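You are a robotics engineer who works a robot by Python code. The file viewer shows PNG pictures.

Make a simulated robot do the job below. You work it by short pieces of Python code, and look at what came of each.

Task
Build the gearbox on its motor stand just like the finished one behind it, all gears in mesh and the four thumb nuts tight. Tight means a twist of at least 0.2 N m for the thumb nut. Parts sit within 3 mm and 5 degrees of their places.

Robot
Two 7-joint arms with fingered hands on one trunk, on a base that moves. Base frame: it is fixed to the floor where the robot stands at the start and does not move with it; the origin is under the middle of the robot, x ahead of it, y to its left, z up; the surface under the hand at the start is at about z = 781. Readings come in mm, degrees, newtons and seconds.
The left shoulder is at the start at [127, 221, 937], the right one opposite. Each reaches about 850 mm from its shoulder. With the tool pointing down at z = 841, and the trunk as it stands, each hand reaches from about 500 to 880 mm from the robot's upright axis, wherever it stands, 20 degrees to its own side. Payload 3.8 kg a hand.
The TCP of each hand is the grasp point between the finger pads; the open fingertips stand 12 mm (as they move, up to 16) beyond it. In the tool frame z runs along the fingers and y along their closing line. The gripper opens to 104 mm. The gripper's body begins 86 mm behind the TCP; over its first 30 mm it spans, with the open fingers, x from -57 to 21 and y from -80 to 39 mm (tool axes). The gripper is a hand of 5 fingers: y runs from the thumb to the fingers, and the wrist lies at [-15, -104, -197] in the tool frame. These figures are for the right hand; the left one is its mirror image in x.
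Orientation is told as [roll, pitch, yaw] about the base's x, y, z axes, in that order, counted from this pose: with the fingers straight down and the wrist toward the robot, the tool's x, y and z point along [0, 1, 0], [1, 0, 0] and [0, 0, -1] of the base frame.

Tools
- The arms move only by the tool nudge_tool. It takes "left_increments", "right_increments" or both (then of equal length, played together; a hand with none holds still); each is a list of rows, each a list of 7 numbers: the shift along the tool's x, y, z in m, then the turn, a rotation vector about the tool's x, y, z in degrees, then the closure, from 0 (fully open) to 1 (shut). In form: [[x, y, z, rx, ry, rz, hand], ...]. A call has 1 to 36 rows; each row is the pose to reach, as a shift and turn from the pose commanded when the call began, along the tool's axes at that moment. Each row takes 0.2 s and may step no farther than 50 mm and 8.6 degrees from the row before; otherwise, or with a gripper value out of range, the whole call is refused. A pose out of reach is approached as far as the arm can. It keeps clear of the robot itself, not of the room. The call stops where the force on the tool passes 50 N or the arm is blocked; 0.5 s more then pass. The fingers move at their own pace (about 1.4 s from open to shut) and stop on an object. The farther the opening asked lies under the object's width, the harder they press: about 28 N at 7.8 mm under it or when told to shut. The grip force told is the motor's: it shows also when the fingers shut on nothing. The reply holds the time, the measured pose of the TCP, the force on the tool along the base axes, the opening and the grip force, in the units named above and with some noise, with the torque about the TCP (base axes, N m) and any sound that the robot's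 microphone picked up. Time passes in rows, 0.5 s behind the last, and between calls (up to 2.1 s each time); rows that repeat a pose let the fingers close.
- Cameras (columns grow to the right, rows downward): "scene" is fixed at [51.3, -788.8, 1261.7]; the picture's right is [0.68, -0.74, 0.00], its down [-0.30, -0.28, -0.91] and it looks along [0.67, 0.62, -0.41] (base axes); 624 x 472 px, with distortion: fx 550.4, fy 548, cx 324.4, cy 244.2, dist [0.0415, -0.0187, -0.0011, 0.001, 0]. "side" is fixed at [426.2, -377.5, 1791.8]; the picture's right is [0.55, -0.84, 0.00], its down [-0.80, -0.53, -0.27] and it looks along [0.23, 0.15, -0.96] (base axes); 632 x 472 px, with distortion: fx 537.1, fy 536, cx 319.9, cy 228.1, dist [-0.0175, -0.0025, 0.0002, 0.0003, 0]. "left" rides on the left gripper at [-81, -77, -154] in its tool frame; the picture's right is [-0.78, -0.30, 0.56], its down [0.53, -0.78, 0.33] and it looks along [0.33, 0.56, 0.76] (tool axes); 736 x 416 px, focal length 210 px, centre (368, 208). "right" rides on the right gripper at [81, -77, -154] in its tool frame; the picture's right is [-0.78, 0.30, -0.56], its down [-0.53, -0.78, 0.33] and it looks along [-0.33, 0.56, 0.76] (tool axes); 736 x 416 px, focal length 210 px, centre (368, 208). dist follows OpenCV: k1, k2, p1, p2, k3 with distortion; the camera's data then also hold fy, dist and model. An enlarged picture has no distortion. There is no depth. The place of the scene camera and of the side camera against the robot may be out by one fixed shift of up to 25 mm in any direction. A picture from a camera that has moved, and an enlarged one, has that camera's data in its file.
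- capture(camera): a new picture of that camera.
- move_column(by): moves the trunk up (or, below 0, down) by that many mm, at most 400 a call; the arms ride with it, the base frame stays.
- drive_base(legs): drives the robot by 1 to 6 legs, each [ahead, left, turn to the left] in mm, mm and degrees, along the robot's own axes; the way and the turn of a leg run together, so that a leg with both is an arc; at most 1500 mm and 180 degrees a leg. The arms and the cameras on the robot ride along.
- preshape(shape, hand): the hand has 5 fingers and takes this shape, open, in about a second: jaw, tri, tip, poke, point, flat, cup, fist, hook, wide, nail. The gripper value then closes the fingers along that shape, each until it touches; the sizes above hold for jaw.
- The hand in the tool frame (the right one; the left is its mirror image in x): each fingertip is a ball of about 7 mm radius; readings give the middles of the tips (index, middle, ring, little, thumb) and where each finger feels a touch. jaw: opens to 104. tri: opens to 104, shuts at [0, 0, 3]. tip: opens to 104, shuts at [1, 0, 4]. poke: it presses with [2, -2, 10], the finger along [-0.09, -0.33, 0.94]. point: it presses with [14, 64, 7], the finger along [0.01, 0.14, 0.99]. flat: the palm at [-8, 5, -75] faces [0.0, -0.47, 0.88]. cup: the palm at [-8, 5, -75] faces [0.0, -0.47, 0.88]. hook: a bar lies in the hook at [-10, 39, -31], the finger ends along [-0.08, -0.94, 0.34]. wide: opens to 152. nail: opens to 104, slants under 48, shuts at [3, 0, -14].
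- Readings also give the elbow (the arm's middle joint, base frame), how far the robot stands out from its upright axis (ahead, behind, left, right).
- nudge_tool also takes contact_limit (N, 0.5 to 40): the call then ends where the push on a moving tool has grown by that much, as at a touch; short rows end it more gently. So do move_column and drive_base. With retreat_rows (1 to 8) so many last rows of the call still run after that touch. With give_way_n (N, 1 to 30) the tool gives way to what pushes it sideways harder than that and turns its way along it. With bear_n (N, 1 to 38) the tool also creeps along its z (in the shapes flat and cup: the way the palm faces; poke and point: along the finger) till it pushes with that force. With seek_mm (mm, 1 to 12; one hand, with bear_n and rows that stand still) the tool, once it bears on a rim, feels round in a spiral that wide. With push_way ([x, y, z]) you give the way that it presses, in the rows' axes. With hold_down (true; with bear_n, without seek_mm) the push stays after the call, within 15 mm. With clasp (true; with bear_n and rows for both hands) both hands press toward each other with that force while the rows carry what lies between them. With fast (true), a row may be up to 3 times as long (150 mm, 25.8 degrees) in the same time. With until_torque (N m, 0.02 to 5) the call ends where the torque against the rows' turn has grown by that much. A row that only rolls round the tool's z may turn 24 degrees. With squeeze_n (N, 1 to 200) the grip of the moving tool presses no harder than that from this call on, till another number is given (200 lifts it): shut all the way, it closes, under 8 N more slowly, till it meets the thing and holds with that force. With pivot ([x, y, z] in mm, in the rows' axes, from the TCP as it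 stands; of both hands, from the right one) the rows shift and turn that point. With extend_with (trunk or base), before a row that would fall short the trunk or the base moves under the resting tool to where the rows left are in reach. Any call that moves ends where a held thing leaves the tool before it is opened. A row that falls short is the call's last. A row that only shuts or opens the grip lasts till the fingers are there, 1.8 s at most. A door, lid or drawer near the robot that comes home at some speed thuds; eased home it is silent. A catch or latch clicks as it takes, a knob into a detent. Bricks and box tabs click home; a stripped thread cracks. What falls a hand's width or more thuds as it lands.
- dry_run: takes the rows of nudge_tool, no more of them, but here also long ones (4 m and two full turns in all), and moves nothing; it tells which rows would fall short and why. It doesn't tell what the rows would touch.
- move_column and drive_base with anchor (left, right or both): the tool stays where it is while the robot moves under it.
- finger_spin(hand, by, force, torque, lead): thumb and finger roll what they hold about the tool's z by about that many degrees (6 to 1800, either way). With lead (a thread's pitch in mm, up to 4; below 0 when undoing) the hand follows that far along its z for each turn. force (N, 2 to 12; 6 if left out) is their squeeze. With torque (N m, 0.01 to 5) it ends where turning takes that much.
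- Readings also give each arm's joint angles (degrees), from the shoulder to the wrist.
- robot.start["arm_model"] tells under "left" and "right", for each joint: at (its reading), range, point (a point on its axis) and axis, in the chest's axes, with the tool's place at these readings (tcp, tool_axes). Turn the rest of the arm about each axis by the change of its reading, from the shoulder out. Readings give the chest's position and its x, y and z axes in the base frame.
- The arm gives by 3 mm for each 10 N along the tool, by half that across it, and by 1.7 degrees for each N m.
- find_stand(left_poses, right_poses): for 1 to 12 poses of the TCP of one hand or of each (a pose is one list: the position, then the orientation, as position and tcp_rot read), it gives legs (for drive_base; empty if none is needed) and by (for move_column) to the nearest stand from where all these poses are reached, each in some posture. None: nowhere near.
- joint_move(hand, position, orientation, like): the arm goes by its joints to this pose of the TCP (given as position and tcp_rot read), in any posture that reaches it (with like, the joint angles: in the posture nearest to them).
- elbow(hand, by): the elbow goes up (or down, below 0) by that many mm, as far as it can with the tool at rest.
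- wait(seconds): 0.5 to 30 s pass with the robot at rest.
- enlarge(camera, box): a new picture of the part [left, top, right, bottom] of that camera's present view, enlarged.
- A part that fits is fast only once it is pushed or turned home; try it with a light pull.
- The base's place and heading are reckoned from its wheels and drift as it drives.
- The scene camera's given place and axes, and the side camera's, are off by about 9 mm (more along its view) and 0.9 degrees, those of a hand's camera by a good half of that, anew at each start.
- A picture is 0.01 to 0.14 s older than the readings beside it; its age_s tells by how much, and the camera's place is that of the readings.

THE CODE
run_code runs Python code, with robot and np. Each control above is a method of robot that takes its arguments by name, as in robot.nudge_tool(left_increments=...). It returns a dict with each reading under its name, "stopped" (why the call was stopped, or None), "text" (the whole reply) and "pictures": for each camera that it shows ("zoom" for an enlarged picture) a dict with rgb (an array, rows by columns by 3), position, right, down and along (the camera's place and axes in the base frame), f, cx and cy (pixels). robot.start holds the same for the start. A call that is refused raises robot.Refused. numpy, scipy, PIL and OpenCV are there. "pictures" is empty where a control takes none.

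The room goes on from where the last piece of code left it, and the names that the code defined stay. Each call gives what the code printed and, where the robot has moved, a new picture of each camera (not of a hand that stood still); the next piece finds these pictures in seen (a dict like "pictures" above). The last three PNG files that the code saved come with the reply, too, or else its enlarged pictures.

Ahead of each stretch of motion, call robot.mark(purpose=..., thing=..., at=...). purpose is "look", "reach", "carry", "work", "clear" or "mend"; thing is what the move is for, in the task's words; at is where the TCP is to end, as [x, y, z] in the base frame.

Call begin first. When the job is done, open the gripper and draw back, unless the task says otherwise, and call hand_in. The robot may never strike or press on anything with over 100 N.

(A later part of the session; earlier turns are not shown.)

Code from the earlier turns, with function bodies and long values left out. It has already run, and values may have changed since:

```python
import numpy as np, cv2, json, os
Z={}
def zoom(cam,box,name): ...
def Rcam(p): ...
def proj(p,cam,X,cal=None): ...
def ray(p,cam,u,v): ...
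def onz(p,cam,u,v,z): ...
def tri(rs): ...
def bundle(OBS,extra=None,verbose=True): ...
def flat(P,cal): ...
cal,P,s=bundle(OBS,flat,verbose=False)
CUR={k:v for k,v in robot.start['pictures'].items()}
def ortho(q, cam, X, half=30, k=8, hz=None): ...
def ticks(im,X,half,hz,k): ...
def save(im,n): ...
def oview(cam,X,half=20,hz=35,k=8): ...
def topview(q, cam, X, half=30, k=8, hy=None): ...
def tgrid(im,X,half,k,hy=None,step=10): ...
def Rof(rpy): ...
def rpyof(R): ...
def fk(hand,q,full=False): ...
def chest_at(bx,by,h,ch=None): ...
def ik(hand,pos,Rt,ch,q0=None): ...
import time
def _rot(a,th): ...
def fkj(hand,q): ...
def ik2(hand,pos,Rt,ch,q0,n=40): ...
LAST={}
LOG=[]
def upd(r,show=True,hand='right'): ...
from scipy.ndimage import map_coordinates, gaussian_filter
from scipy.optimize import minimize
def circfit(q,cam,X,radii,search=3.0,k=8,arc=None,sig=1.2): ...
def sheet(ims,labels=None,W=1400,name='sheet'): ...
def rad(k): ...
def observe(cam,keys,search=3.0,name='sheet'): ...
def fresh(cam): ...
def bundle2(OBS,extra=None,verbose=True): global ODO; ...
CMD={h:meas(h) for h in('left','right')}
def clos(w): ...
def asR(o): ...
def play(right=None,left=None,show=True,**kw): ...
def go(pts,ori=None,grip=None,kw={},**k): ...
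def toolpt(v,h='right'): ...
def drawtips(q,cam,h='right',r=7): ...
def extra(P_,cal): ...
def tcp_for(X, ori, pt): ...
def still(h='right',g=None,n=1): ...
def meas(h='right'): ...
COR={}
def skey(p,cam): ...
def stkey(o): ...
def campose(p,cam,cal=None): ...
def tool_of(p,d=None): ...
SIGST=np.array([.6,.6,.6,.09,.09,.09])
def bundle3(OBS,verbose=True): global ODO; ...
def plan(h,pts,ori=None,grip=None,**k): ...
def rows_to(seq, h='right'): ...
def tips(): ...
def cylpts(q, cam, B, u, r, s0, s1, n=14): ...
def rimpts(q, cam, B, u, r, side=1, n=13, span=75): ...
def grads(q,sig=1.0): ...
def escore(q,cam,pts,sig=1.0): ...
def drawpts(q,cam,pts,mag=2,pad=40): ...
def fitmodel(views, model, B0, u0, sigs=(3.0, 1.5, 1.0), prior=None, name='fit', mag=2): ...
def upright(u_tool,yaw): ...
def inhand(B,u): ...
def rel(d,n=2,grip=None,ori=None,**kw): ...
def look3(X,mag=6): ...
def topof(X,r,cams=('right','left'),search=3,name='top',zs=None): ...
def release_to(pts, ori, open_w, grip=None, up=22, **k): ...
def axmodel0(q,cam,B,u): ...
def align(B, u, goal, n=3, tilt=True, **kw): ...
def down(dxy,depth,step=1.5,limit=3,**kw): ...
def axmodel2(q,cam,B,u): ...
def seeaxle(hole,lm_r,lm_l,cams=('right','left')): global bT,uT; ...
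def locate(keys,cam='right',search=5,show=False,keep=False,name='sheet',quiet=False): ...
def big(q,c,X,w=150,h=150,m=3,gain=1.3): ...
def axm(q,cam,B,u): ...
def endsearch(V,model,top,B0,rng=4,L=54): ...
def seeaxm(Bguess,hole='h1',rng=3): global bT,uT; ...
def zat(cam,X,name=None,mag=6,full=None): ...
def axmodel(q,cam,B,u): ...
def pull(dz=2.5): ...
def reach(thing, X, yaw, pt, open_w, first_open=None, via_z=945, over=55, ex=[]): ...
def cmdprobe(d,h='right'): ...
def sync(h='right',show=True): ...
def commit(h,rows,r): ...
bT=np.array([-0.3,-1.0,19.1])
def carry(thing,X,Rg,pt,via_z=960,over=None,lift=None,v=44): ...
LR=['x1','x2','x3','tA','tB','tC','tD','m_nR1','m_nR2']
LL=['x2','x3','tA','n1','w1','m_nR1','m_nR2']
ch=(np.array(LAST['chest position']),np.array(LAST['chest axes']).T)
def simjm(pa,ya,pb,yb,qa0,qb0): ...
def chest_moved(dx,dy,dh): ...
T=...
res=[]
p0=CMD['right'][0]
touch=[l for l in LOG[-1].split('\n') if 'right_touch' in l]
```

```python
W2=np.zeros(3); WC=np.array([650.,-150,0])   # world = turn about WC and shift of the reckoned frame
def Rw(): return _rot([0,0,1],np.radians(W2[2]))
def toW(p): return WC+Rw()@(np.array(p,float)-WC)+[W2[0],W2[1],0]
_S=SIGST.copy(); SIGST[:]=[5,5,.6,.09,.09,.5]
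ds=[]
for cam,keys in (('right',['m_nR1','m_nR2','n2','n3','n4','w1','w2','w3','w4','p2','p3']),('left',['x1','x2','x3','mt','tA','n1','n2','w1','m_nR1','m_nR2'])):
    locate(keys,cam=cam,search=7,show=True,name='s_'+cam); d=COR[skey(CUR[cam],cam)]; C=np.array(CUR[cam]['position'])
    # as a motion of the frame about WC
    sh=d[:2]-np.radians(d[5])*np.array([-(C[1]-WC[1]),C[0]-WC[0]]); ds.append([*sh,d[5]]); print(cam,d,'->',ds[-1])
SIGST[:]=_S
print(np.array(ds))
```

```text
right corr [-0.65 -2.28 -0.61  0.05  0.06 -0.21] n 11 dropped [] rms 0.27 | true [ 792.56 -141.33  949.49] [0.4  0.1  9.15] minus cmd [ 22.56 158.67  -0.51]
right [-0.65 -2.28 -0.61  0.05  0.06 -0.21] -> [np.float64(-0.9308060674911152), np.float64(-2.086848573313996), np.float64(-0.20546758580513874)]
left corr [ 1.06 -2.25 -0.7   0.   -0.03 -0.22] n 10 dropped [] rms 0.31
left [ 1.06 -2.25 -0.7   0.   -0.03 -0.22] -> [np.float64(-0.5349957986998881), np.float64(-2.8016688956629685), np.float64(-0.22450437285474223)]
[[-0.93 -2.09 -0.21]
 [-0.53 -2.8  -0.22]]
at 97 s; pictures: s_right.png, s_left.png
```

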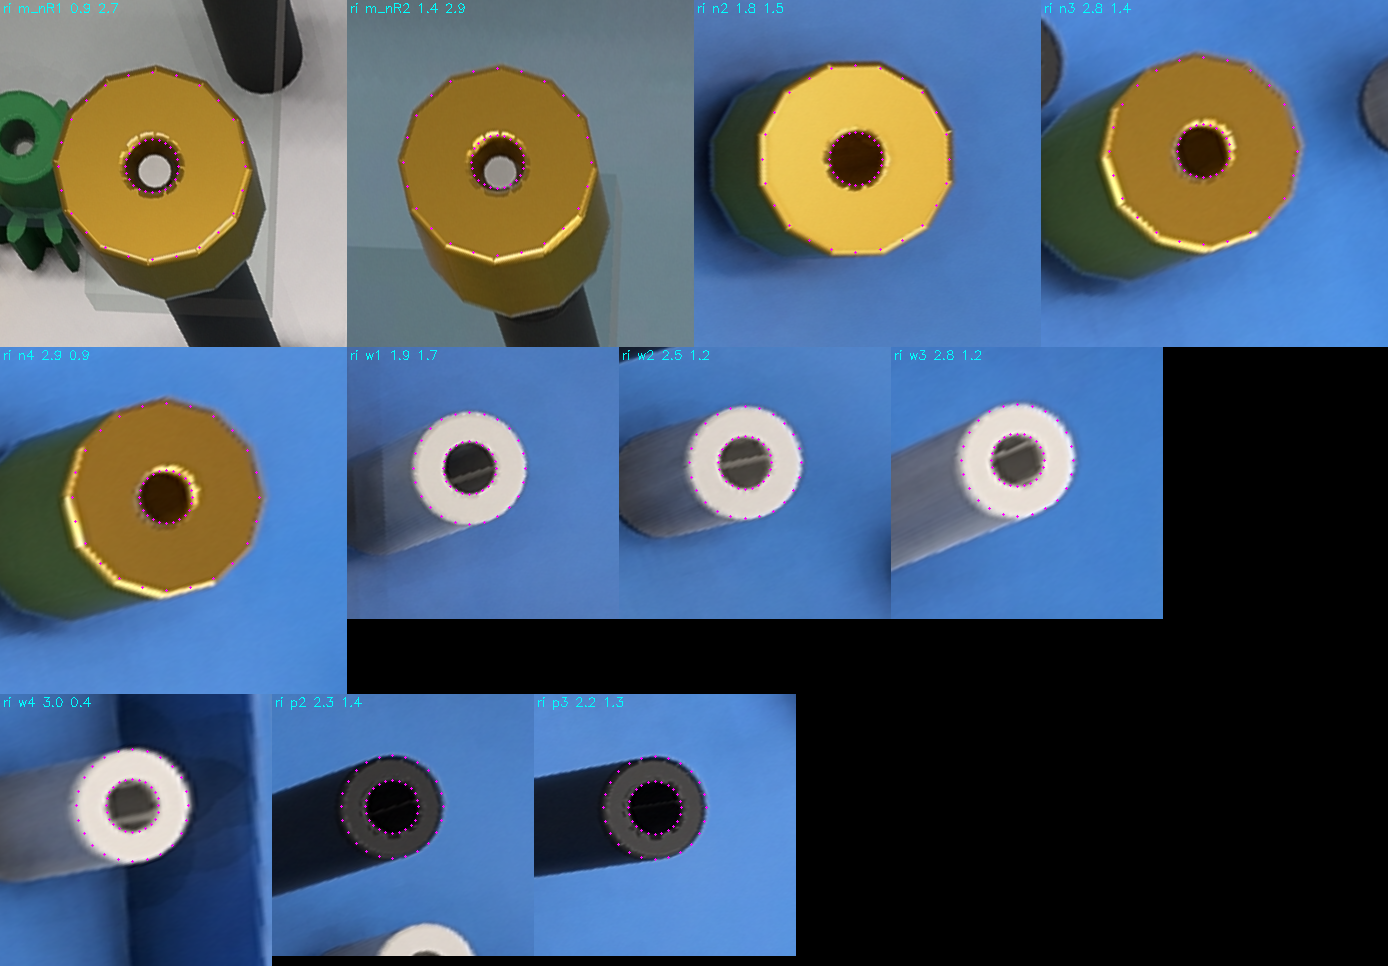

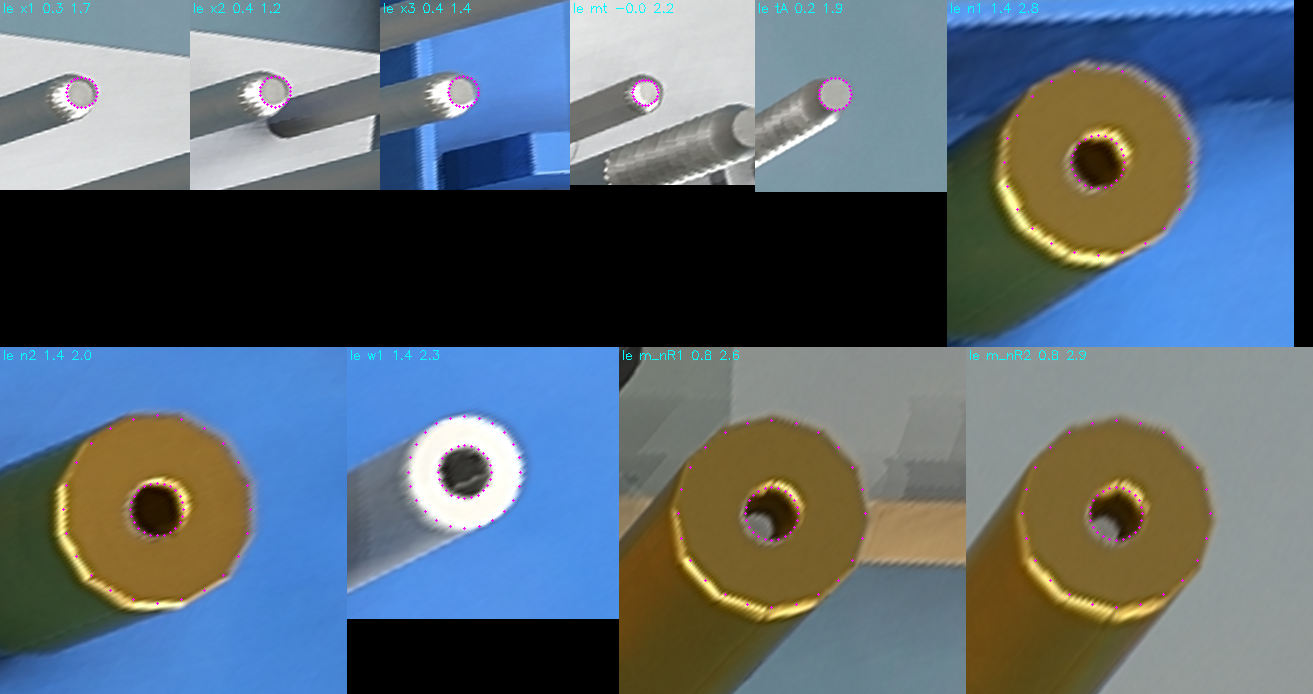

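```python
W2[:]=[-0.6,-2.1,-0.19]
def fixpic(p,cam):
    if cam not in('left','right') or p.get('fixed'): return p
    p=dict(p); p['position']=toW(p['position'])
    for k in('right','down','along'): p[k]=Rw()@np.array(p[k])
    p['fixed']=True; return p
def fresh(cam): CUR[cam]=fixpic(robot.capture(camera=cam)['pictures'][cam],cam); return CUR[cam]
def upd(r,show=True,hand='right'):
    r=dict(r)
    for h in('left','right'):
        r[h+'_position']=np.round(toW(r[h+'_position']),1).tolist(); r[h+'_tcp_rot']=[r[h+'_tcp_rot'][0],r[h+'_tcp_rot'][1],round(r[h+'_tcp_rot'][2]+W2[2],2)]
    for k in [k for k in LAST if 'touch' in k or 'mean' in k]: LAST.pop(k)
    LAST.update({k:v for k,v in r.items() if k!='pictures'})
    for c,p in (r.get('pictures') or {}).items():
        if c!='zoom': CUR[c]=fixpic(p,c)
    if show: print('t=%.1f'%r['clock'],'stop:',(r['stopped'] or '')[:70],'| pos',r[hand+'_position'],'rot',r[hand+'_tcp_rot'],'F',r[hand+'_force'],'M',r[hand+'_moment'],'w',r[hand+'_gripper_width'],'gf',r[hand+'_gripper_force'])
    return r
def zat(cam,X,name=None,mag=6,full=None):
    p=full or CUR[cam]; u,v=proj(p,cam,np.array(X,float)); H,W=p['rgb'].shape[:2]
    w,h=W/mag/2,H/mag/2
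    u=min(max(u,w),W-w); v=min(max(v,h),H-h)
    q=dict(fixpic(robot.enlarge(camera=cam,box=[int(round(u-w)),int(round(v-h)),int(round(u+w)),int(round(v+h))])['pictures']['zoom'],cam)); q['cam']=cam
    if np.linalg.norm(np.array(q['position'])-p['position'])<4:
        for k in('position','right','down','along'): q[k]=p[k]
    else: print('stale view of',cam)
    if name: Z[name]=q
    return q
_cp=cmdprobe
def cmdprobe(d,h='right'):
    F,t=_cp(d,h); return np.array([toW(f) for f in F]),t
def syncR(h='right'):
    A=[]
    for ax,L in ((0,.15),(1,.12),(2,.15)):
        d=np.zeros(3); d[ax]=L; A.append((cmdprobe(d,h)[0]-cmdprobe(-d,h)[0]).mean(0)/(2000*L))
    U,_,Vt=np.linalg.svd(np.array(A).T); CMD[h]=(CMD[h][0],U@Vt); print('   syncR',rpyof(CMD[h][1]),np.linalg.norm(A,axis=1))
syncR(); sync(); syncR('left'); sync('left')
_play=play
def play(right=None,left=None,show=True,**kw):
    a={}
    if right: a['right_increments']=right
    if left: a['left_increments']=left
    r=upd(robot.nudge_tool(**a,**kw),show,'right' if right else 'left'); LOG.append(r['text'])
    if right: commit('right',right,r)
    if left: commit('left',left,r)
    extra=[l for l in r['text'].split('\n') if not any(l.startswith(x) for x in('clock','left_','right_','trunk travel','robot x','stands out','chest ','right joints allow','left joints allow','stopped in row'))]
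    if extra: print('   >>',' | '.join(extra))
    return r
fresh('right'); BIAS=np.array([0,0,-0.3])
tgt=tcp_for(P['mt']+[0,0,4],3,bT)-BIAS
rows=plan('right',[[tgt[0],tgt[1],950],tgt],3,blend=30,v=42,acc=10); d=robot.dry_run(right_increments=rows)['text']; print(d[:200])
if d.startswith('every'):
    r=play(right=rows); tips(); print(r['right_joint angles'])
    locate(LR); locate(LL,cam='left',search=3)
    look3(P['mt']+[0,0,10])
```

```text
syncR [0.26 0.07 9.17] [1. 1. 1.]
   sync [ 791.25 -140.91  949.99] moved [ 21.25 159.09  -0.01]
   syncR [ -0.27  -0.   -54.39] [1. 1. 1.]
   sync [618.76 239.09 939.81] moved [-1.24 -0.91 -0.19]
every row is in reach
right fingertips at the last pose, as now bent (base frame): [[613.0, 20.0, 878.0], [617.0, 1.0, 878.0], [604.0, -15.0, 947.0], [603.0, -27.0, 953.0], [596.0, 12.0, 879.0]]
t=100.2 stop:  | pos [607.4, 8.8, 881.5] rot [0.0, 0.1, np.float64(2.81)] F [-0.4, -0.6, 0.5] M [-0.02, -0.03, 0.02] w 4.7 gf 10.2
tips [[8.9, 5.9, 4.2], [-9.6, 9.2, 4.1], [0.1, -11.6, 2.4]] ['right_touch: [[4.2, 3.5, 4.1], [-7.2, 5.6, 4.8], -, -, [-0.9, -6.6, 2.9]]']
[-23.9, 130.8, 69.0, 117.1, 81.8, -86.0, 86.4]
right corr [ 1.5  -0.14 -0.48 -0.07  0.1   0.  ] n 6 dropped ['x1', 'tC', 'tD'] rms 0.63 | true [607.71   8.81 881.47] [0.02 0.17 2.82] minus cmd [ 0.37  0.14 -0.52]
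left corr [ 0.06 -0.08 -0.35 -0.    0.01 -0.03] n 4 dropped ['x2', 'x3', 'w1'] rms 0.22
at 100 s; pictures: scene, right, side, look.png
```

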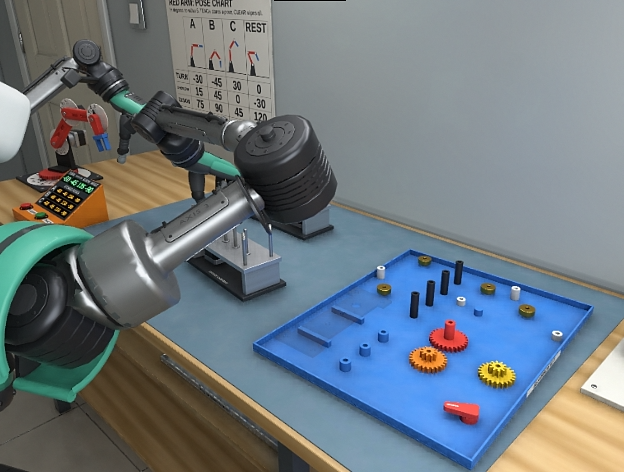

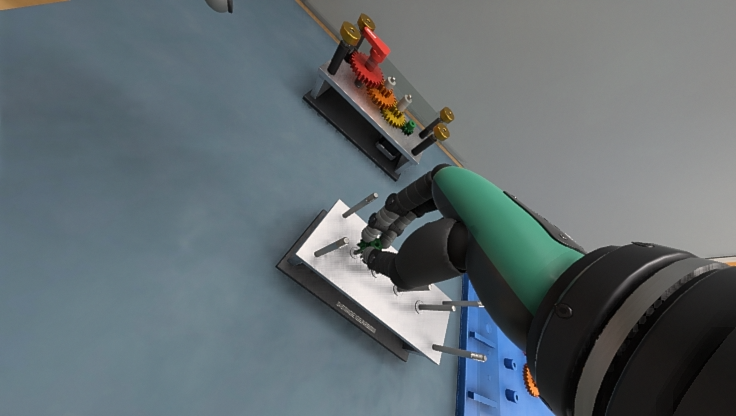

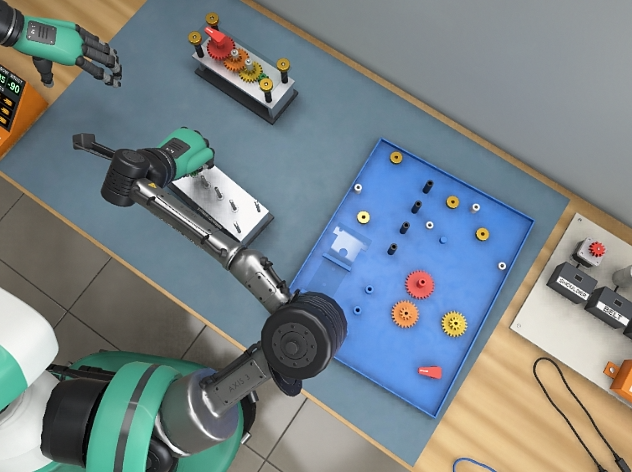

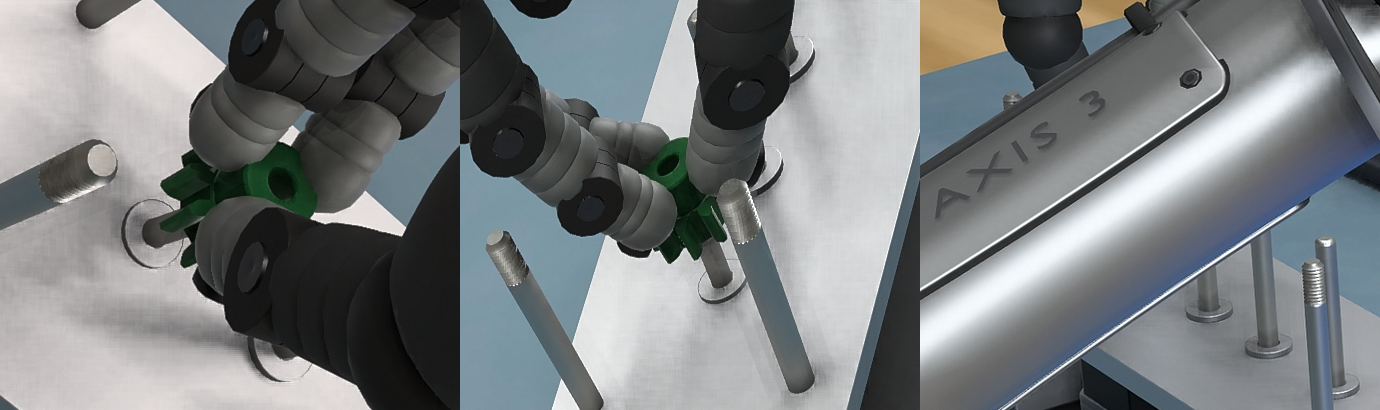

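```python
def basis(u):
    e1=np.array([1.,0,0])-u*u[0]; e1/=np.linalg.norm(e1); return e1,np.cross(u,e1)
def toothpts(N):
    if N==10: rr=[7.9,8.7,9.5,10.3,11.1]; hw=[1.15,1.28,1.3,1.12,0.75]; tip=11.8
    else: rr=N+np.array([-2.0,-1.1,-0.3,0.5,1.3]); hw=[1.45,1.42,1.3,1.05,0.68]; tip=N+1.85
    sl=np.gradient(hw,rr); L=[]
    for r,w,s in zip(rr,hw,sl):
        n=np.array([-s,1.])/np.hypot(s,1); L+=[(r,w,n[0],n[1]),(r,-w,n[0],-n[1])]
    L.append((tip,0,1,0)); return np.array(L)
def gear2d(N):
    T=toothpts(N); out=[]
    for k in range(N):
        a=2*np.pi*k/N; c,s=np.cos(a),np.sin(a); M=np.array([[c,s],[-s,c]])
        out.append(np.hstack([T[:,:2]@M,T[:,2:]@M]))
        b=a+np.pi/N; r=7.35 if N==10 else N-2.55; out.append([[r*np.cos(b),r*np.sin(b),np.cos(b),np.sin(b)]])
    return np.vstack(out)
def circ2d(r,n=36):
    t=np.linspace(0,2*np.pi,n,endpoint=False); return np.stack([r*np.cos(t),r*np.sin(t),np.cos(t),np.sin(t)],1)
# layers: (outline, height, kind, phase index) kind: 'top' all round, 'near' only the side toward the camera; sides: (radius, h0, h1)
PARTS={'green':dict(hue=68,layers=[(circ2d(2.7,24),18.1,'top',None),(circ2d(6.95),18.0,'top',None),(gear2d(10),8.0,'top',0),(gear2d(10),0,'near',0)],sides=[(7,9,17)],N=[10],hubs=[(7,8,18.1)])}
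def member(q,hue):
    key='m%s'%hue
    if key not in q:
        hsv=cv2.cvtColor(q['rgb'],cv2.COLOR_RGB2HSV).astype(float)
        if hue is None: m=np.ones(hsv.shape[:2])
        else:
            dh=np.abs((hsv[...,0]-hue+90)%180-90); m=((dh<(16 if hue==68 else 6.5))&(hsv[...,1]>(70 if hue==68 else 110))&(hsv[...,2]>14)).astype(float)
        q[key]=gaussian_filter(cv2.dilate(m,np.ones((3,3))),1.0)
    return q[key]
def partpts(part,q,cam,B,u,ph):
    e1,e2=basis(u); C,_=campose(q,cam); v=C-B; vh=np.array([v@e1,v@e2]); dist=np.linalg.norm(vh); vh/=dist; A=[];Nn=[]
    for O,h,kind,pi in part['layers']:
        if pi is not None:
            a=np.radians(ph[pi]); M=np.array([[np.cos(a),np.sin(a)],[-np.sin(a),np.cos(a)]]); O=np.hstack([O[:,:2]@M,O[:,2:]@M])
        rr=np.linalg.norm(O[:,:2],axis=1); keep=np.ones(len(O),bool)
        if kind=='near': keep=(O[:,:2]@vh>0.25*rr)&(O[:,2:]@vh>0.1)&(rr>rr.max()-2.6)
        for r,h0,h1 in part.get('hubs',[]):
            if h<h1-.5:   # hidden behind a hub?
                t=(h1-h)/(v@u-h); E=O[:,:2]+(vh*dist-O[:,:2])*t; D=E-O[:,:2]; s=np.clip(-(O[:,:2]*D).sum(1)/(D*D).sum(1),0,1)
                keep&=~((np.linalg.norm(O[:,:2]+D*s[:,None],axis=1)<r+.2)&(rr>r+.25))
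        O=O[keep]; A.append(B+u*h+O[:,:1]*e1+O[:,1:2]*e2); Nn.append(O[:,2:3]*e1+O[:,3:4]*e2)
    w=vh[0]*e1+vh[1]*e2; e=np.cross(u,w)
    for r,h0,h1 in part.get('sides',[]):
        for sg in(1,-1):
            nn=sg*e*np.sqrt(1-(r/dist)**2)+w*r/dist; hs=np.arange(h0,h1+.01,1.0)[:,None]; A.append(B+u*hs+r*nn); Nn.append(np.tile(nn,(len(hs),1)))
    return np.vstack(A),np.vstack(Nn)
def pscore(part,q,cam,B,u,ph,sig):
    A,Nn=partpts(part,q,cam,B,u,ph); uv=proj(q,cam,np.vstack([A,A+.3*Nn])); a,b=uv[:len(A)],uv[len(A):]; nn=b-a; nn/=np.linalg.norm(nn,axis=1)[:,None]+1e-9
    gx,gy=grads(q,sig); ix=np.clip(a[:,0],0,gx.shape[1]-1.001); iy=np.clip(a[:,1],0,gx.shape[0]-1.001); x0=ix.astype(int); y0=iy.astype(int); fx=(ix-x0)[:,None]; fy=(iy-y0)[:,None]
    def bil(G): return G[y0,x0]*(1-fx)*(1-fy)+G[y0,x0+1]*fx*(1-fy)+G[y0+1,x0]*(1-fx)*fy+G[y0+1,x0+1]*fx*fy
    v=np.linalg.norm(bil(gx)*nn[:,:1]+bil(gy)*nn[:,1:],axis=1); m=bil(member(q,part['hue'])[...,None])[:,0]
    return (np.sqrt(np.minimum(v,9/sig**.5)+.1)*np.minimum(1,m*1.6)).sum()
def fitpart(part,V,B0,u0,ph0=None,href=10,sigs=(2.5,1.3,0.9),prior=None,name='fit',mag=2.5,fixu=False,starts=1):
    nph=len(part['N'])
    def un(x):
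        u=np.array([x[3]/15,x[4]/15,1.]) if not fixu else np.array(u0,float); u=u/np.linalg.norm(u); return x[:3]-u*href,u,[x[5+i]*57.3/(part['N'][i]) for i in range(nph)]
    def f(x,sg):
        B,u,ph=un(x); return -sum(pscore(part,q,c,B,u,ph,sg) for q,c in V)+(prior(B,u) if prior else 0)
    u0=np.array(u0,float); x=np.array([*(np.array(B0)+u0*href),15*u0[0]/u0[2],15*u0[1]/u0[2]]+[0.]*nph)
    for i in range(nph):
        if ph0 is not None: x[5+i]=ph0[i]*part['N'][i]/57.3
        else:
            g=np.arange(0,6.283,.4); x[5+i]=g[np.argmin([f(np.r_[x[:5+i],a,x[6+i:]],2.5) for a in g])]
    rng=np.random.default_rng(0); res=[]
    for st in range(starts):
        y=x+(rng.normal(0,.8,len(x)) if st else 0)
        for sg in sigs:
            s=minimize(f,y,args=(sg,),method='Nelder-Mead',options=dict(xatol=.02,fatol=.02,maxfev=450,initial_simplex=np.vstack([y,y+np.eye(len(y))*.25*sg]))); y=s.x
        res.append((s.fun,st,y))
    res.sort(key=lambda t:t[0]); B,u,ph=un(res[0][2])
    if starts>1: print('scores',[round(-t[0],1) for t in res])
    ims=[]
    for q,c in V:
        A,Nn=partpts(part,q,c,B,u,ph); ims.append(drawpts(q,c,[(a,a) for a in A],mag,25))
    sheet([np.clip(i*1.0,0,255).astype(np.uint8) for i in ims],name=name,W=1800)
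    return B,u,[p%(360/n) for p,n in zip(ph,part['N'])]
locate(['x2','x3','tA','tB','m_nR1','m_nR2','m_nL1','m_nL2','tD'],show=True,name='s1'); locate(['h1','tA','tB','n1','m_nR1','m_nR2','m_nL1'],cam='left',search=3,show=True,name='s2')
pt,Rt=meas(); top,e=topof(pt+Rt@[-.3,-1,1],[2.7],search=4); print(top,e,Rt.T@(top-pt))
V=[(zat(c,top-[0,0,9]),c) for c in('right','left')]
t=time.time(); B,u,ph=fitpart(PARTS['green'],V,top-[0,0,18.1],[0,0,1],href=18,starts=6,mag=4); print(time.time()-t)
print(B-P['mt'],u*100,ph)
```

```text
right corr [ 1.56 -0.54 -0.91  0.03  0.   -0.  ] n 7 dropped ['x3', 'm_nL1'] rms 0.66 | true [608.01   8.66 881.03] [0.11 0.07 2.82] minus cmd [ 0.67 -0.   -0.95]
left corr [ 0.34 -0.28 -0.6   0.   -0.01 -0.04] n 6 dropped ['m_nL1'] rms 0.28
[608.46   7.47 880.67] [0.02, 0.02] [-1.21  0.39  0.36]
scores [np.float64(408.6), np.float64(408.2), np.float64(406.6), np.float64(382.9), np.float64(380.1), np.float64(379.0)]
15.775118589401245
[-0.28 -1.4   4.1 ] [13.71  2.39 99.03] [np.float64(17.112442279241574)]
at 100 s; pictures: s2.png, top.png, fit.png
```

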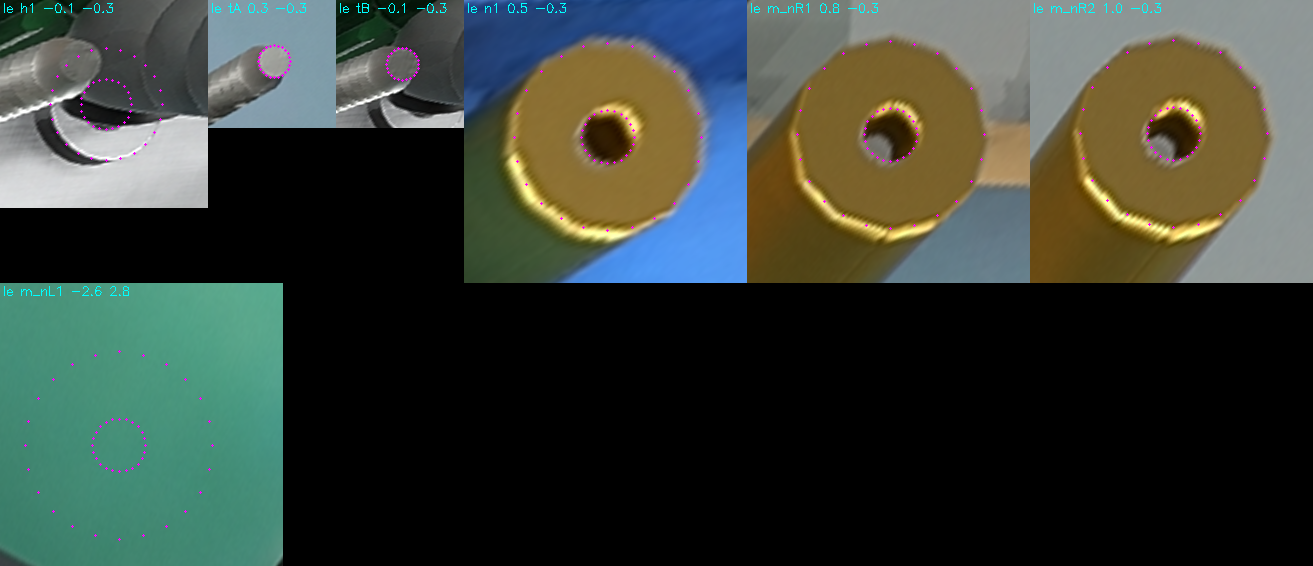

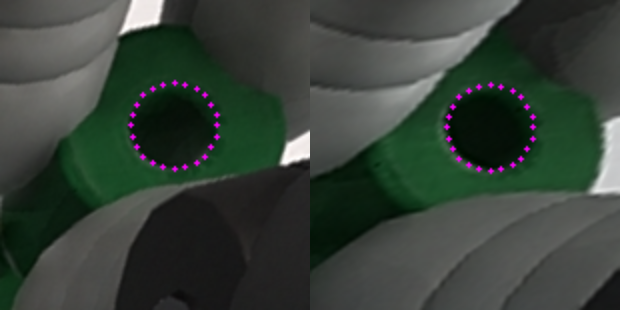

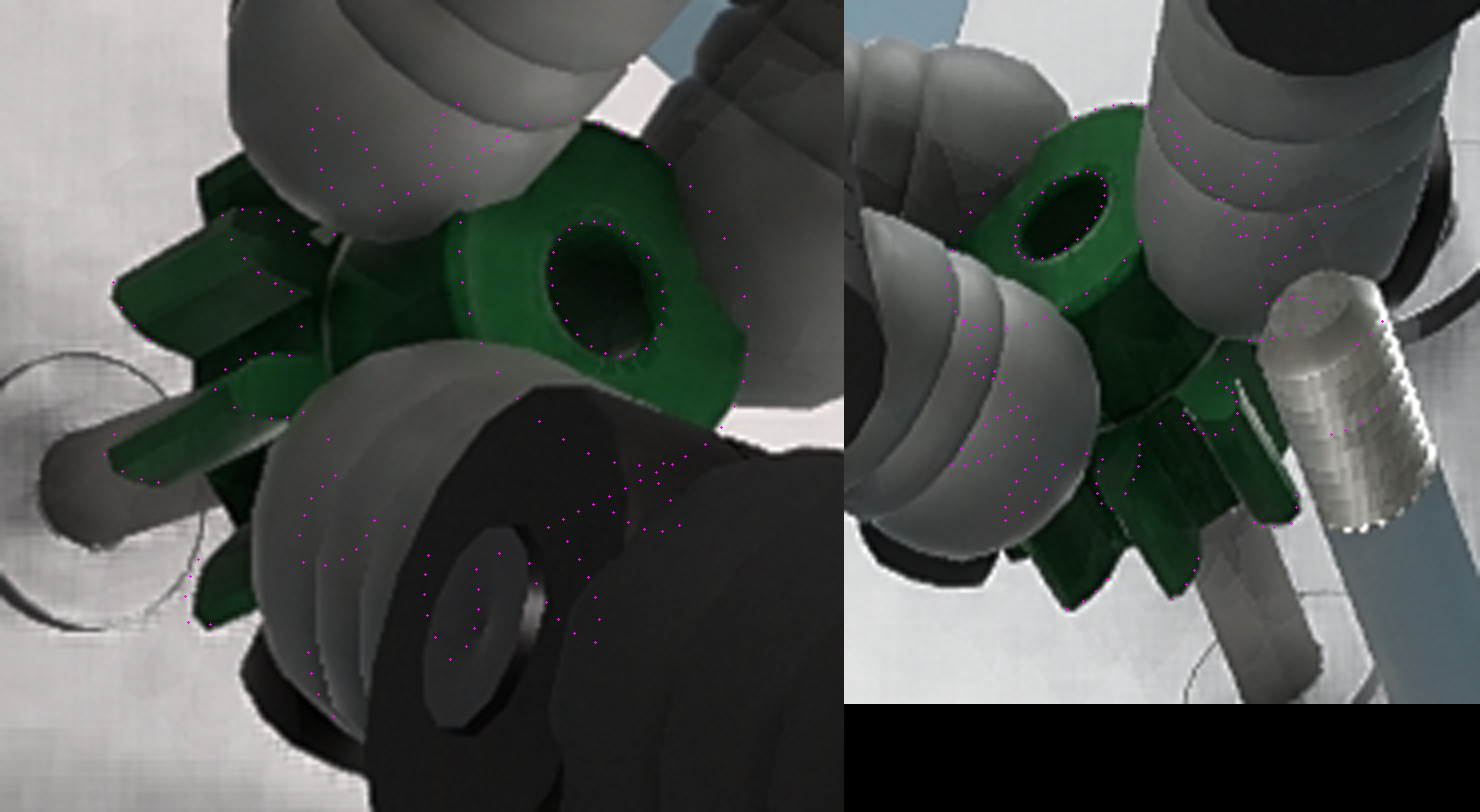

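```python
bT,uT=inhand(B,u); PH=ph
r=align(B,u,P['mt']+[0,0,1.8],n=4); tips()
def seepart(name,goal,lr,ll,cams=('right','left'),ph0=None,href=10,starts=3,zc=9,mag=3,**k):
    global bT,uT,PH
    locate(lr); 
    if 'left' in cams: locate(ll,cam='left',search=3,quiet=True)
    if 'scene' in cams: fresh('scene')
    pt,Rt=meas(); Bp=pt+Rt@bT; up=Rt@uT; V=[(zat(c,Bp+up*zc),c) for c in cams]
    B,u,PH=fitpart(PARTS[name],V,Bp,up,ph0,href=href,starts=starts,mag=mag,**k); bT,uT=inhand(B,u)
    print('bottom minus goal',B-goal,'u',u*100,'phase',np.array(PH),'tool',bT,uT); return B,u
B,u=seepart('green',P['mt'],['x2','tA','tB','m_nR1','m_nR2','tD'],['tA','tB','n1','m_nR1','m_nR2'],ph0=PH,href=15)
```

```text
t=101.6 stop:  | pos [606.2, 10.3, 879.6] rot [1.0, -8.0, np.float64(2.91)] F [0.7, 1.0, -0.8] M [0.03, -0.01, 0.04] w 4.0 gf 9.8
tips [[8.5, 4.9, 3.6], [-9.6, 9.2, 4.1], [0.3, -11.4, 2.6]] ['right_touch: [[3.7, 4.6, 3.9], [-8.2, 6.6, 5.0], -, -, [-1.9, -6.2, 3.2]]']
right corr [-0.64  0.1  -0.98 -0.    0.12 -0.03] n 5 dropped ['x2'] rms 0.34 | true [606.26   9.73 879.2 ] [ 1.   -7.88  2.89] minus cmd [ 1.18  0.1  -0.61]
scores [np.float64(389.8), np.float64(389.7), np.float64(389.7)]
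bottom minus goal [ 0.63 -0.47  2.34] u [-4.04  4.33 99.82] phase [18.82] tool [-2.23 -1.88 18.15] [ 0.06  0.1  -0.99]
at 102 s; pictures: scene, right, side, fit.png
```

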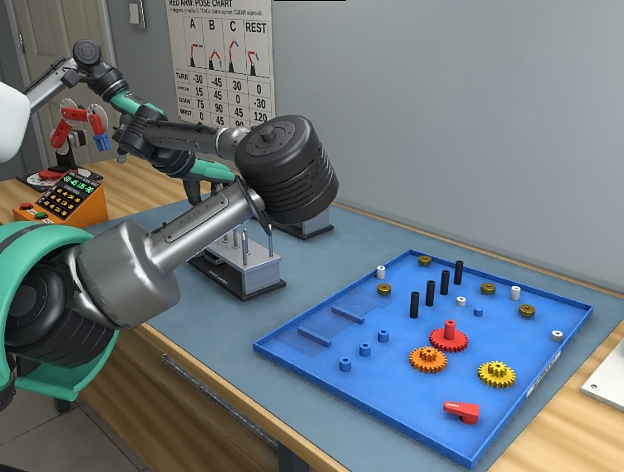

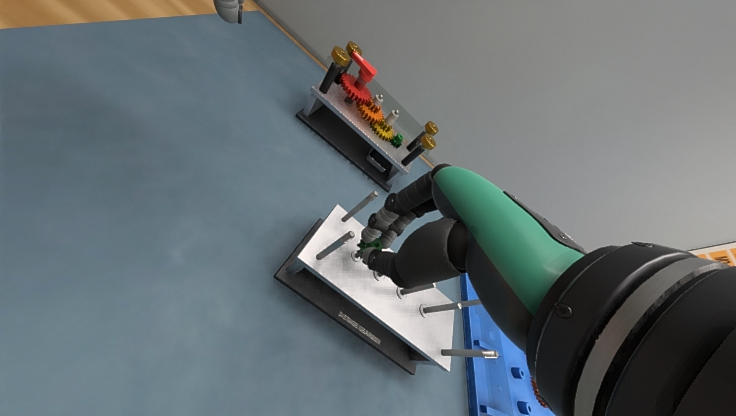

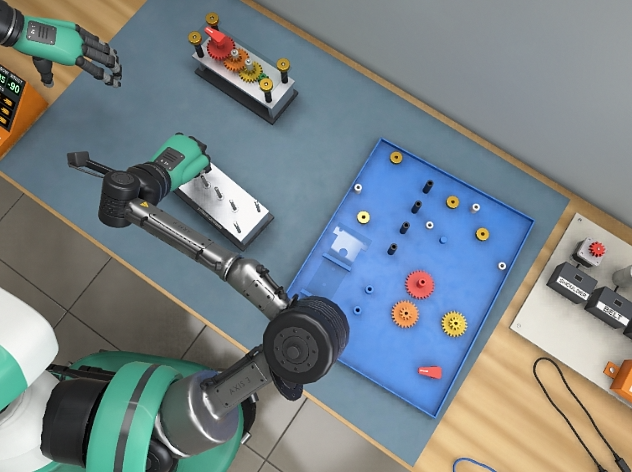

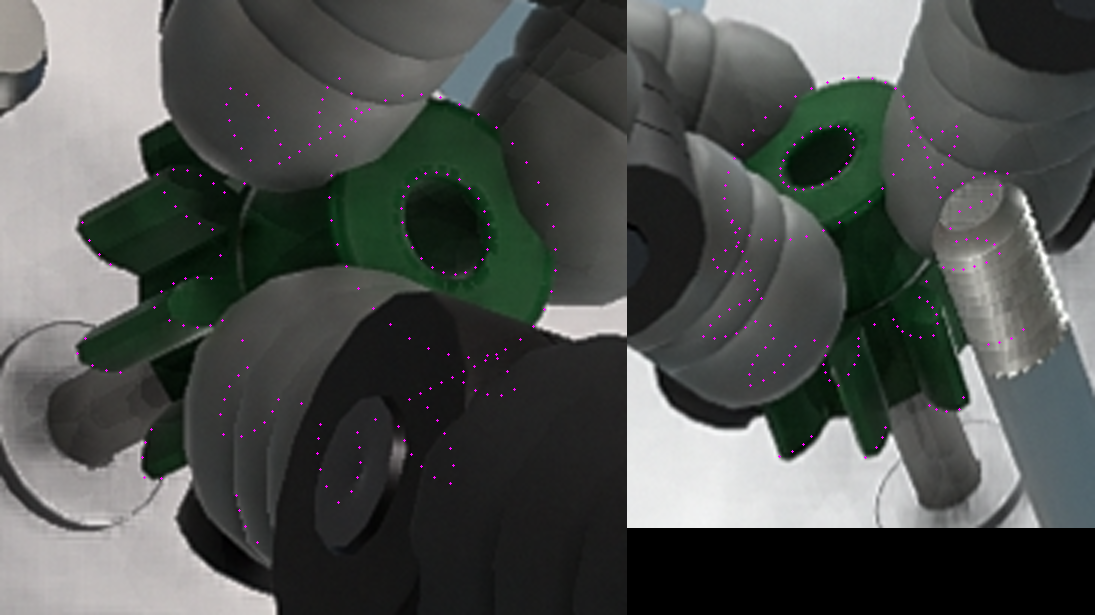

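```python
z0=CMD['right'][0][2]
r=down([-0.35,0.2],18.5,step=1.2,limit=4); tips(); print('went down',z0-CMD['right'][0][2])
look3(P['mt']+[0,0,0])
```

```text
t=105.4 stop: stopped in row 16 (right hand): the force on the tool changed by as mu | pos [603.2, 8.5, 862.7] rot [1.0, -7.9, np.float64(2.81)] F [-0.1, -1.3, 1.5] M [-0.02, 0.08, -0.04] w 3.7 gf 10.2
   sync [604.77   9.77 863.79] moved [ 0.04 -0.06  0.44]
   >> heard: snap
tips [[8.5, 4.9, 3.6], [-9.6, 9.2, 4.1], [0.4, -10.7, 3.2]] ['right_touch: [[4.2, 4.0, 2.3], [-6.4, 5.5, 5.2], -, -, [-1.1, -6.6, 5.3]]']
went down 16.02619229833101
at 105 s; pictures: scene, right, side, look.png
```

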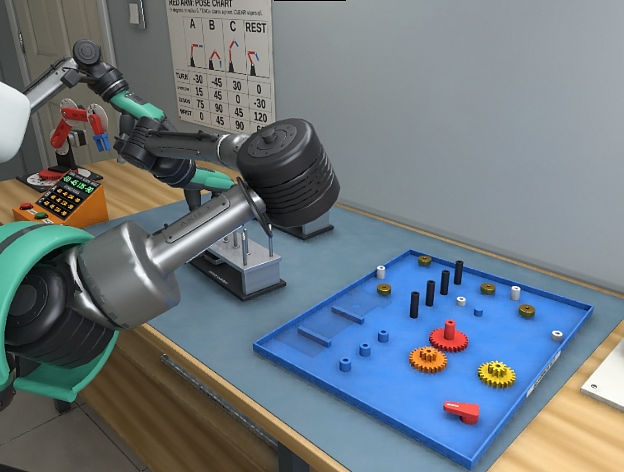

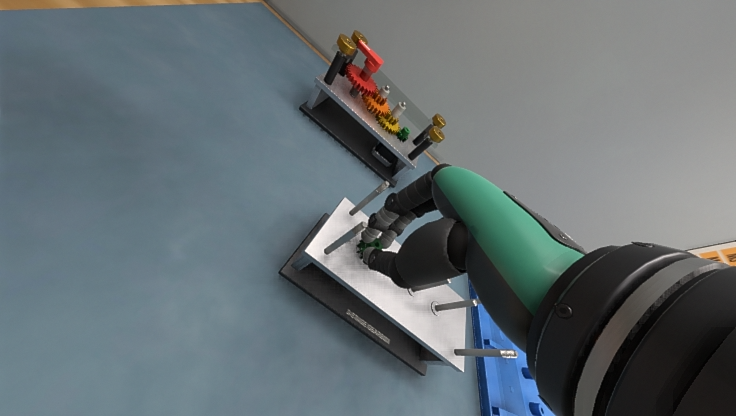

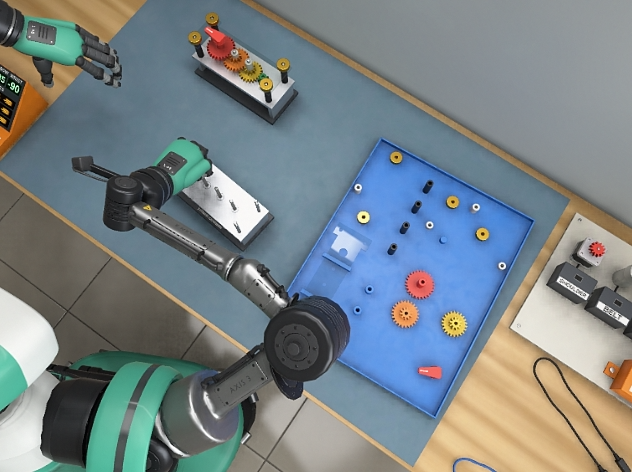

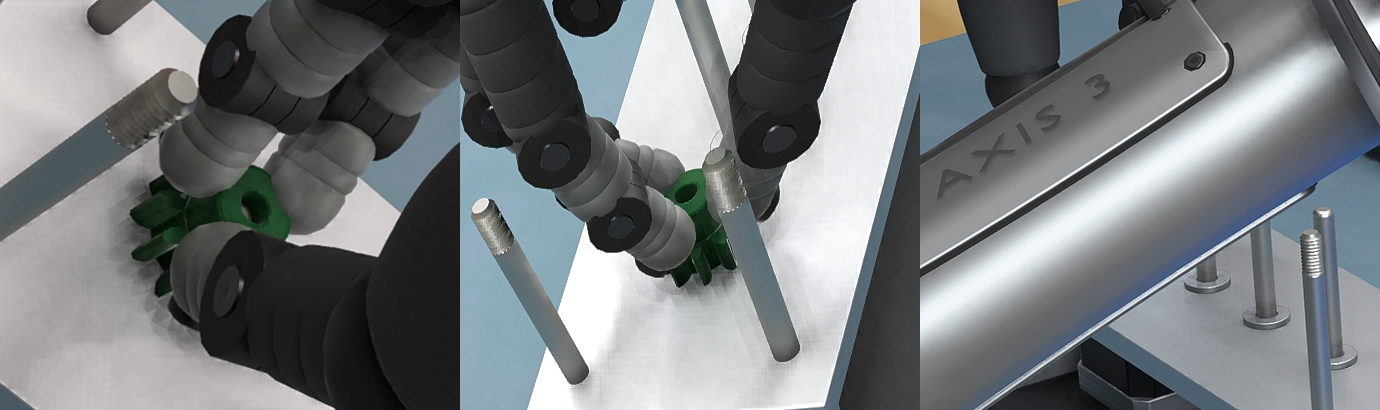

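```python
robot.mark(purpose='work',thing='green pinion',at=(CMD['right'][0]+[0,0,2]).tolist())
fz=pull(2.2); print(P['yel'],P['ora'],P['red'])
BIAS=np.array([0.3,0,-0.5]); PG=np.array([-0.3,-0.3,3.3])
if fz<-1:
    r=reach('yellow gear',[*P['yel'][:2],802.3],[0,-3,5],PG,38,first_open=24)
    locate(['n2','w1','red','ora','p3','p4','yel','w2'],show=True)
    pt,Rt=meas(); print('in tool',Rt.T@(P['yel']-pt), r['right_joint angles'])
    save(zat('right',P['yel']-[0,0,8],mag=5)['rgb'],'t1')
    locate(['x1','x2','x3','tA','n1','w1','m_nR1','m_nR2'],cam='left',search=3,quiet=True); fresh('side'); fresh('scene')
    V=[(zat(c,P['mt']),c) for c in('left','side','scene')]
    Bg,ug,phg=fitpart(PARTS['green'],V,[*P['mt'][:2],844.8],[0,0,1],None,fixu=True,starts=2); print(Bg-P['mt'],Bg,phg)
```

```text
t=106.3 stop:  | pos [605.3, 10.4, 862.5] rot [1.0, -7.9, np.float64(2.81)] F [-0.5, -0.5, -3.4] M [0.03, 0.03, 0.0] w 3.1 gf 10.2
tips [[7.5, 5.1, 4.3], [-10.2, 8.0, 5.3], [-0.2, -12.2, 3.3]] ['right_mean force: [-0.72, 0.23, -3.14]', 'right_touch: [[4.7, 3.9, 3.0], [-7.5, 5.0, 4.0], -, -, [-2.3, -6.5, 4.4]]']
[ 643.3  -540.33  804.95] [ 609.67 -455.85  804.96] [ 671.83 -450.69  820.09]
t=107.8 stop:  | pos [604.0, 9.8, 865.7] rot [1.1, -8.0, np.float64(2.91)] F [0.2, -0.2, 0.3] M [0.04, -0.03, 0.0] w 23.2 gf 0.1
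t=112.0 stop:  | pos [642.8, -539.8, 806.0] rot [-0.1, -3.0, np.float64(5.01)] F [0.4, -0.5, 0.5] M [-0.01, 0.02, -0.03] w 36.0 gf 0.0
tips [[9.7, 25.9, 4.2], [-8.7, 26.4, 3.6], [-0.8, -26.7, 2.8]] []
elbow [275.4, -481.8, 808.9]
right corr [-0.44  0.04  0.29  0.03  0.05  0.02] n 6 dropped [] rms 0.29 | true [ 643.34 -541.3   805.98] [ 0.06 -3.01  5.02] minus cmd [ 0.24 -1.28 -0.13]
in tool [ 0.97 -0.01  1.04] [-6.7, 54.3, 77.1, 96.1, 67.5, -89.1, -13.7]
scores [np.float64(1473.2), np.float64(1473.2)]
[ -0.12   0.12 -13.92] [606.24   8.44 844.67] [np.float64(22.834998128654526)]
at 112 s; pictures: scene, right, side, sheet.png, t1.png, fit.png
```

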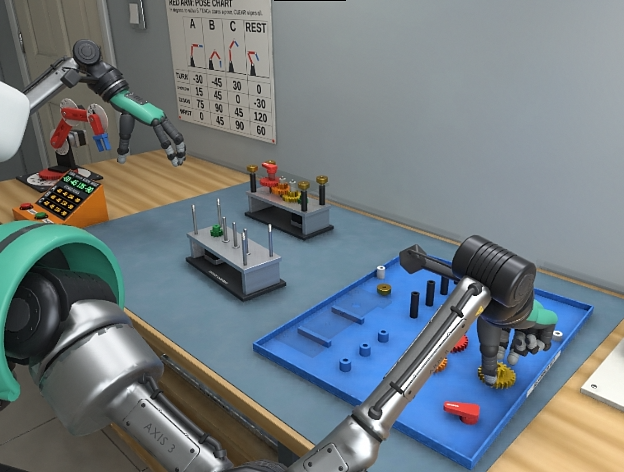

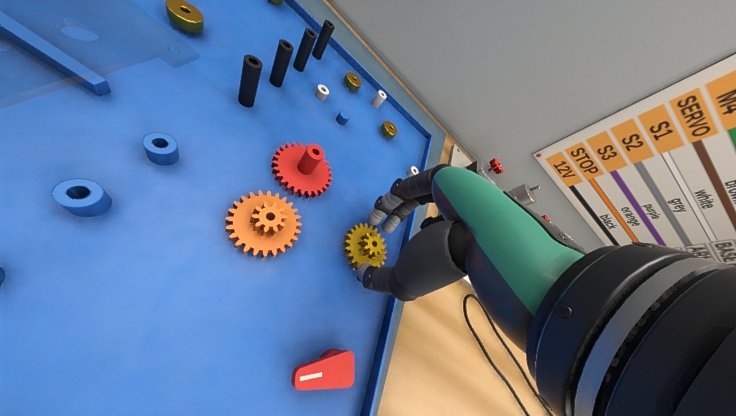

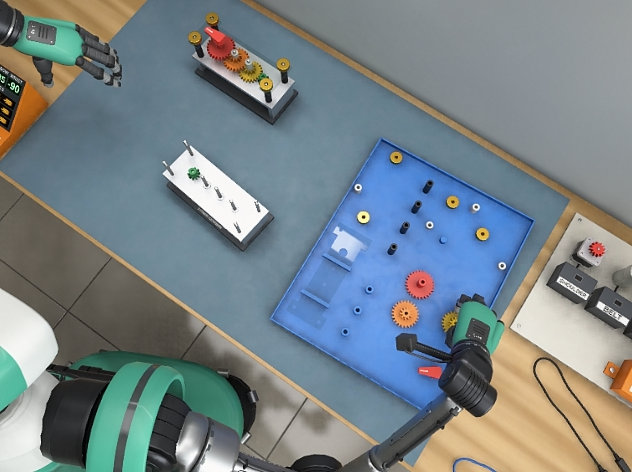

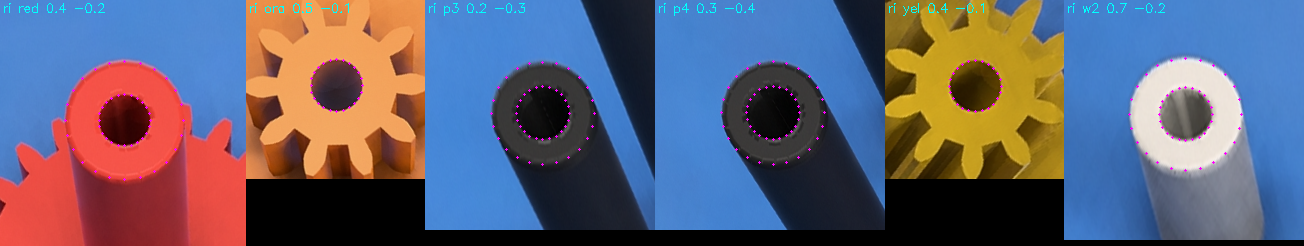

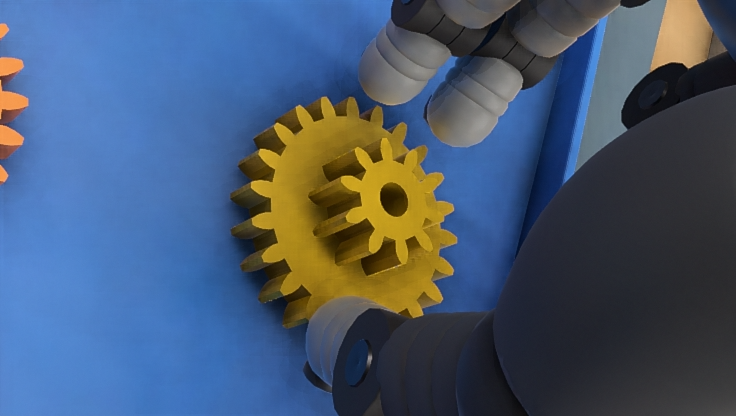

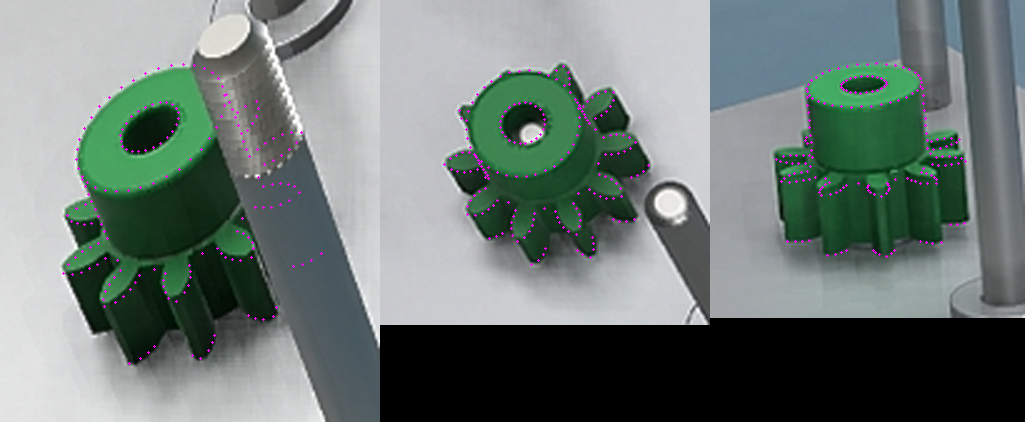

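```python
def compound(N,hue,hp=19.0): return dict(hue=hue,layers=[(circ2d(3.2,24),hp,'top',None),(gear2d(10),hp,'top',1),(gear2d(N),8.0,'top',0),(gear2d(N),0,'near',0)],N=[N,10],hubs=[(10.5,8,hp)])
for k,X in (('yel',P['yel']+[15,0,-11]),('ora',P['ora']+[0,15,-11]),('red',P['red']+[0,15,-26])):
    q=zat('right',X); u_,v_=proj(q,'right',X).astype(int); print(k,cv2.cvtColor(q['rgb'][v_:v_+1,u_:u_+1],cv2.COLOR_RGB2HSV))
PARTS['yel']=compound(22,25); PARTS['ora']=compound(24,12)
PARTS['red']=dict(hue=178,layers=[(circ2d(3.2,24),34.2,'top',None),(circ2d(7.4),34.1,'top',None),(gear2d(26),8.0,'top',0),(gear2d(26),0,'near',0)],sides=[(7.5,10,33)],N=[26],hubs=[(7.5,8,34.2)])
FL=785.9; GPH={}
for k,cams in (('yel',('right',)),('ora',('right','side')),('red',('right','side'))):
    V=[(zat(c,P[k]-[0,0,10],mag=5 if c=='right' else 6),c) for c in cams]
    B_,u_,ph_=fitpart(PARTS[k],V,[*P[k][:2],FL],[0,0,1],None,fixu=True,name='fit_'+k,prior=lambda B,u,k=k:8*np.sum((B[:2]-P[k][:2])**2),mag=2); GPH[k]=ph_; print(k,B_,np.array(ph_))
```

```text
yel [[[ 23 219 185]]]
ora [[[ 12 169 234]]]
red [[[  2 178 226]]]
yel [ 643.99 -540.84  784.86] [12.35 33.77]
ora [ 609.83 -455.79  785.5 ] [ 2.55 19.14]
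red [ 671.76 -450.69  786.17] [13.7]
at 112 s; pictures: fit_yel.png, fit_ora.png, fit_red.png
```

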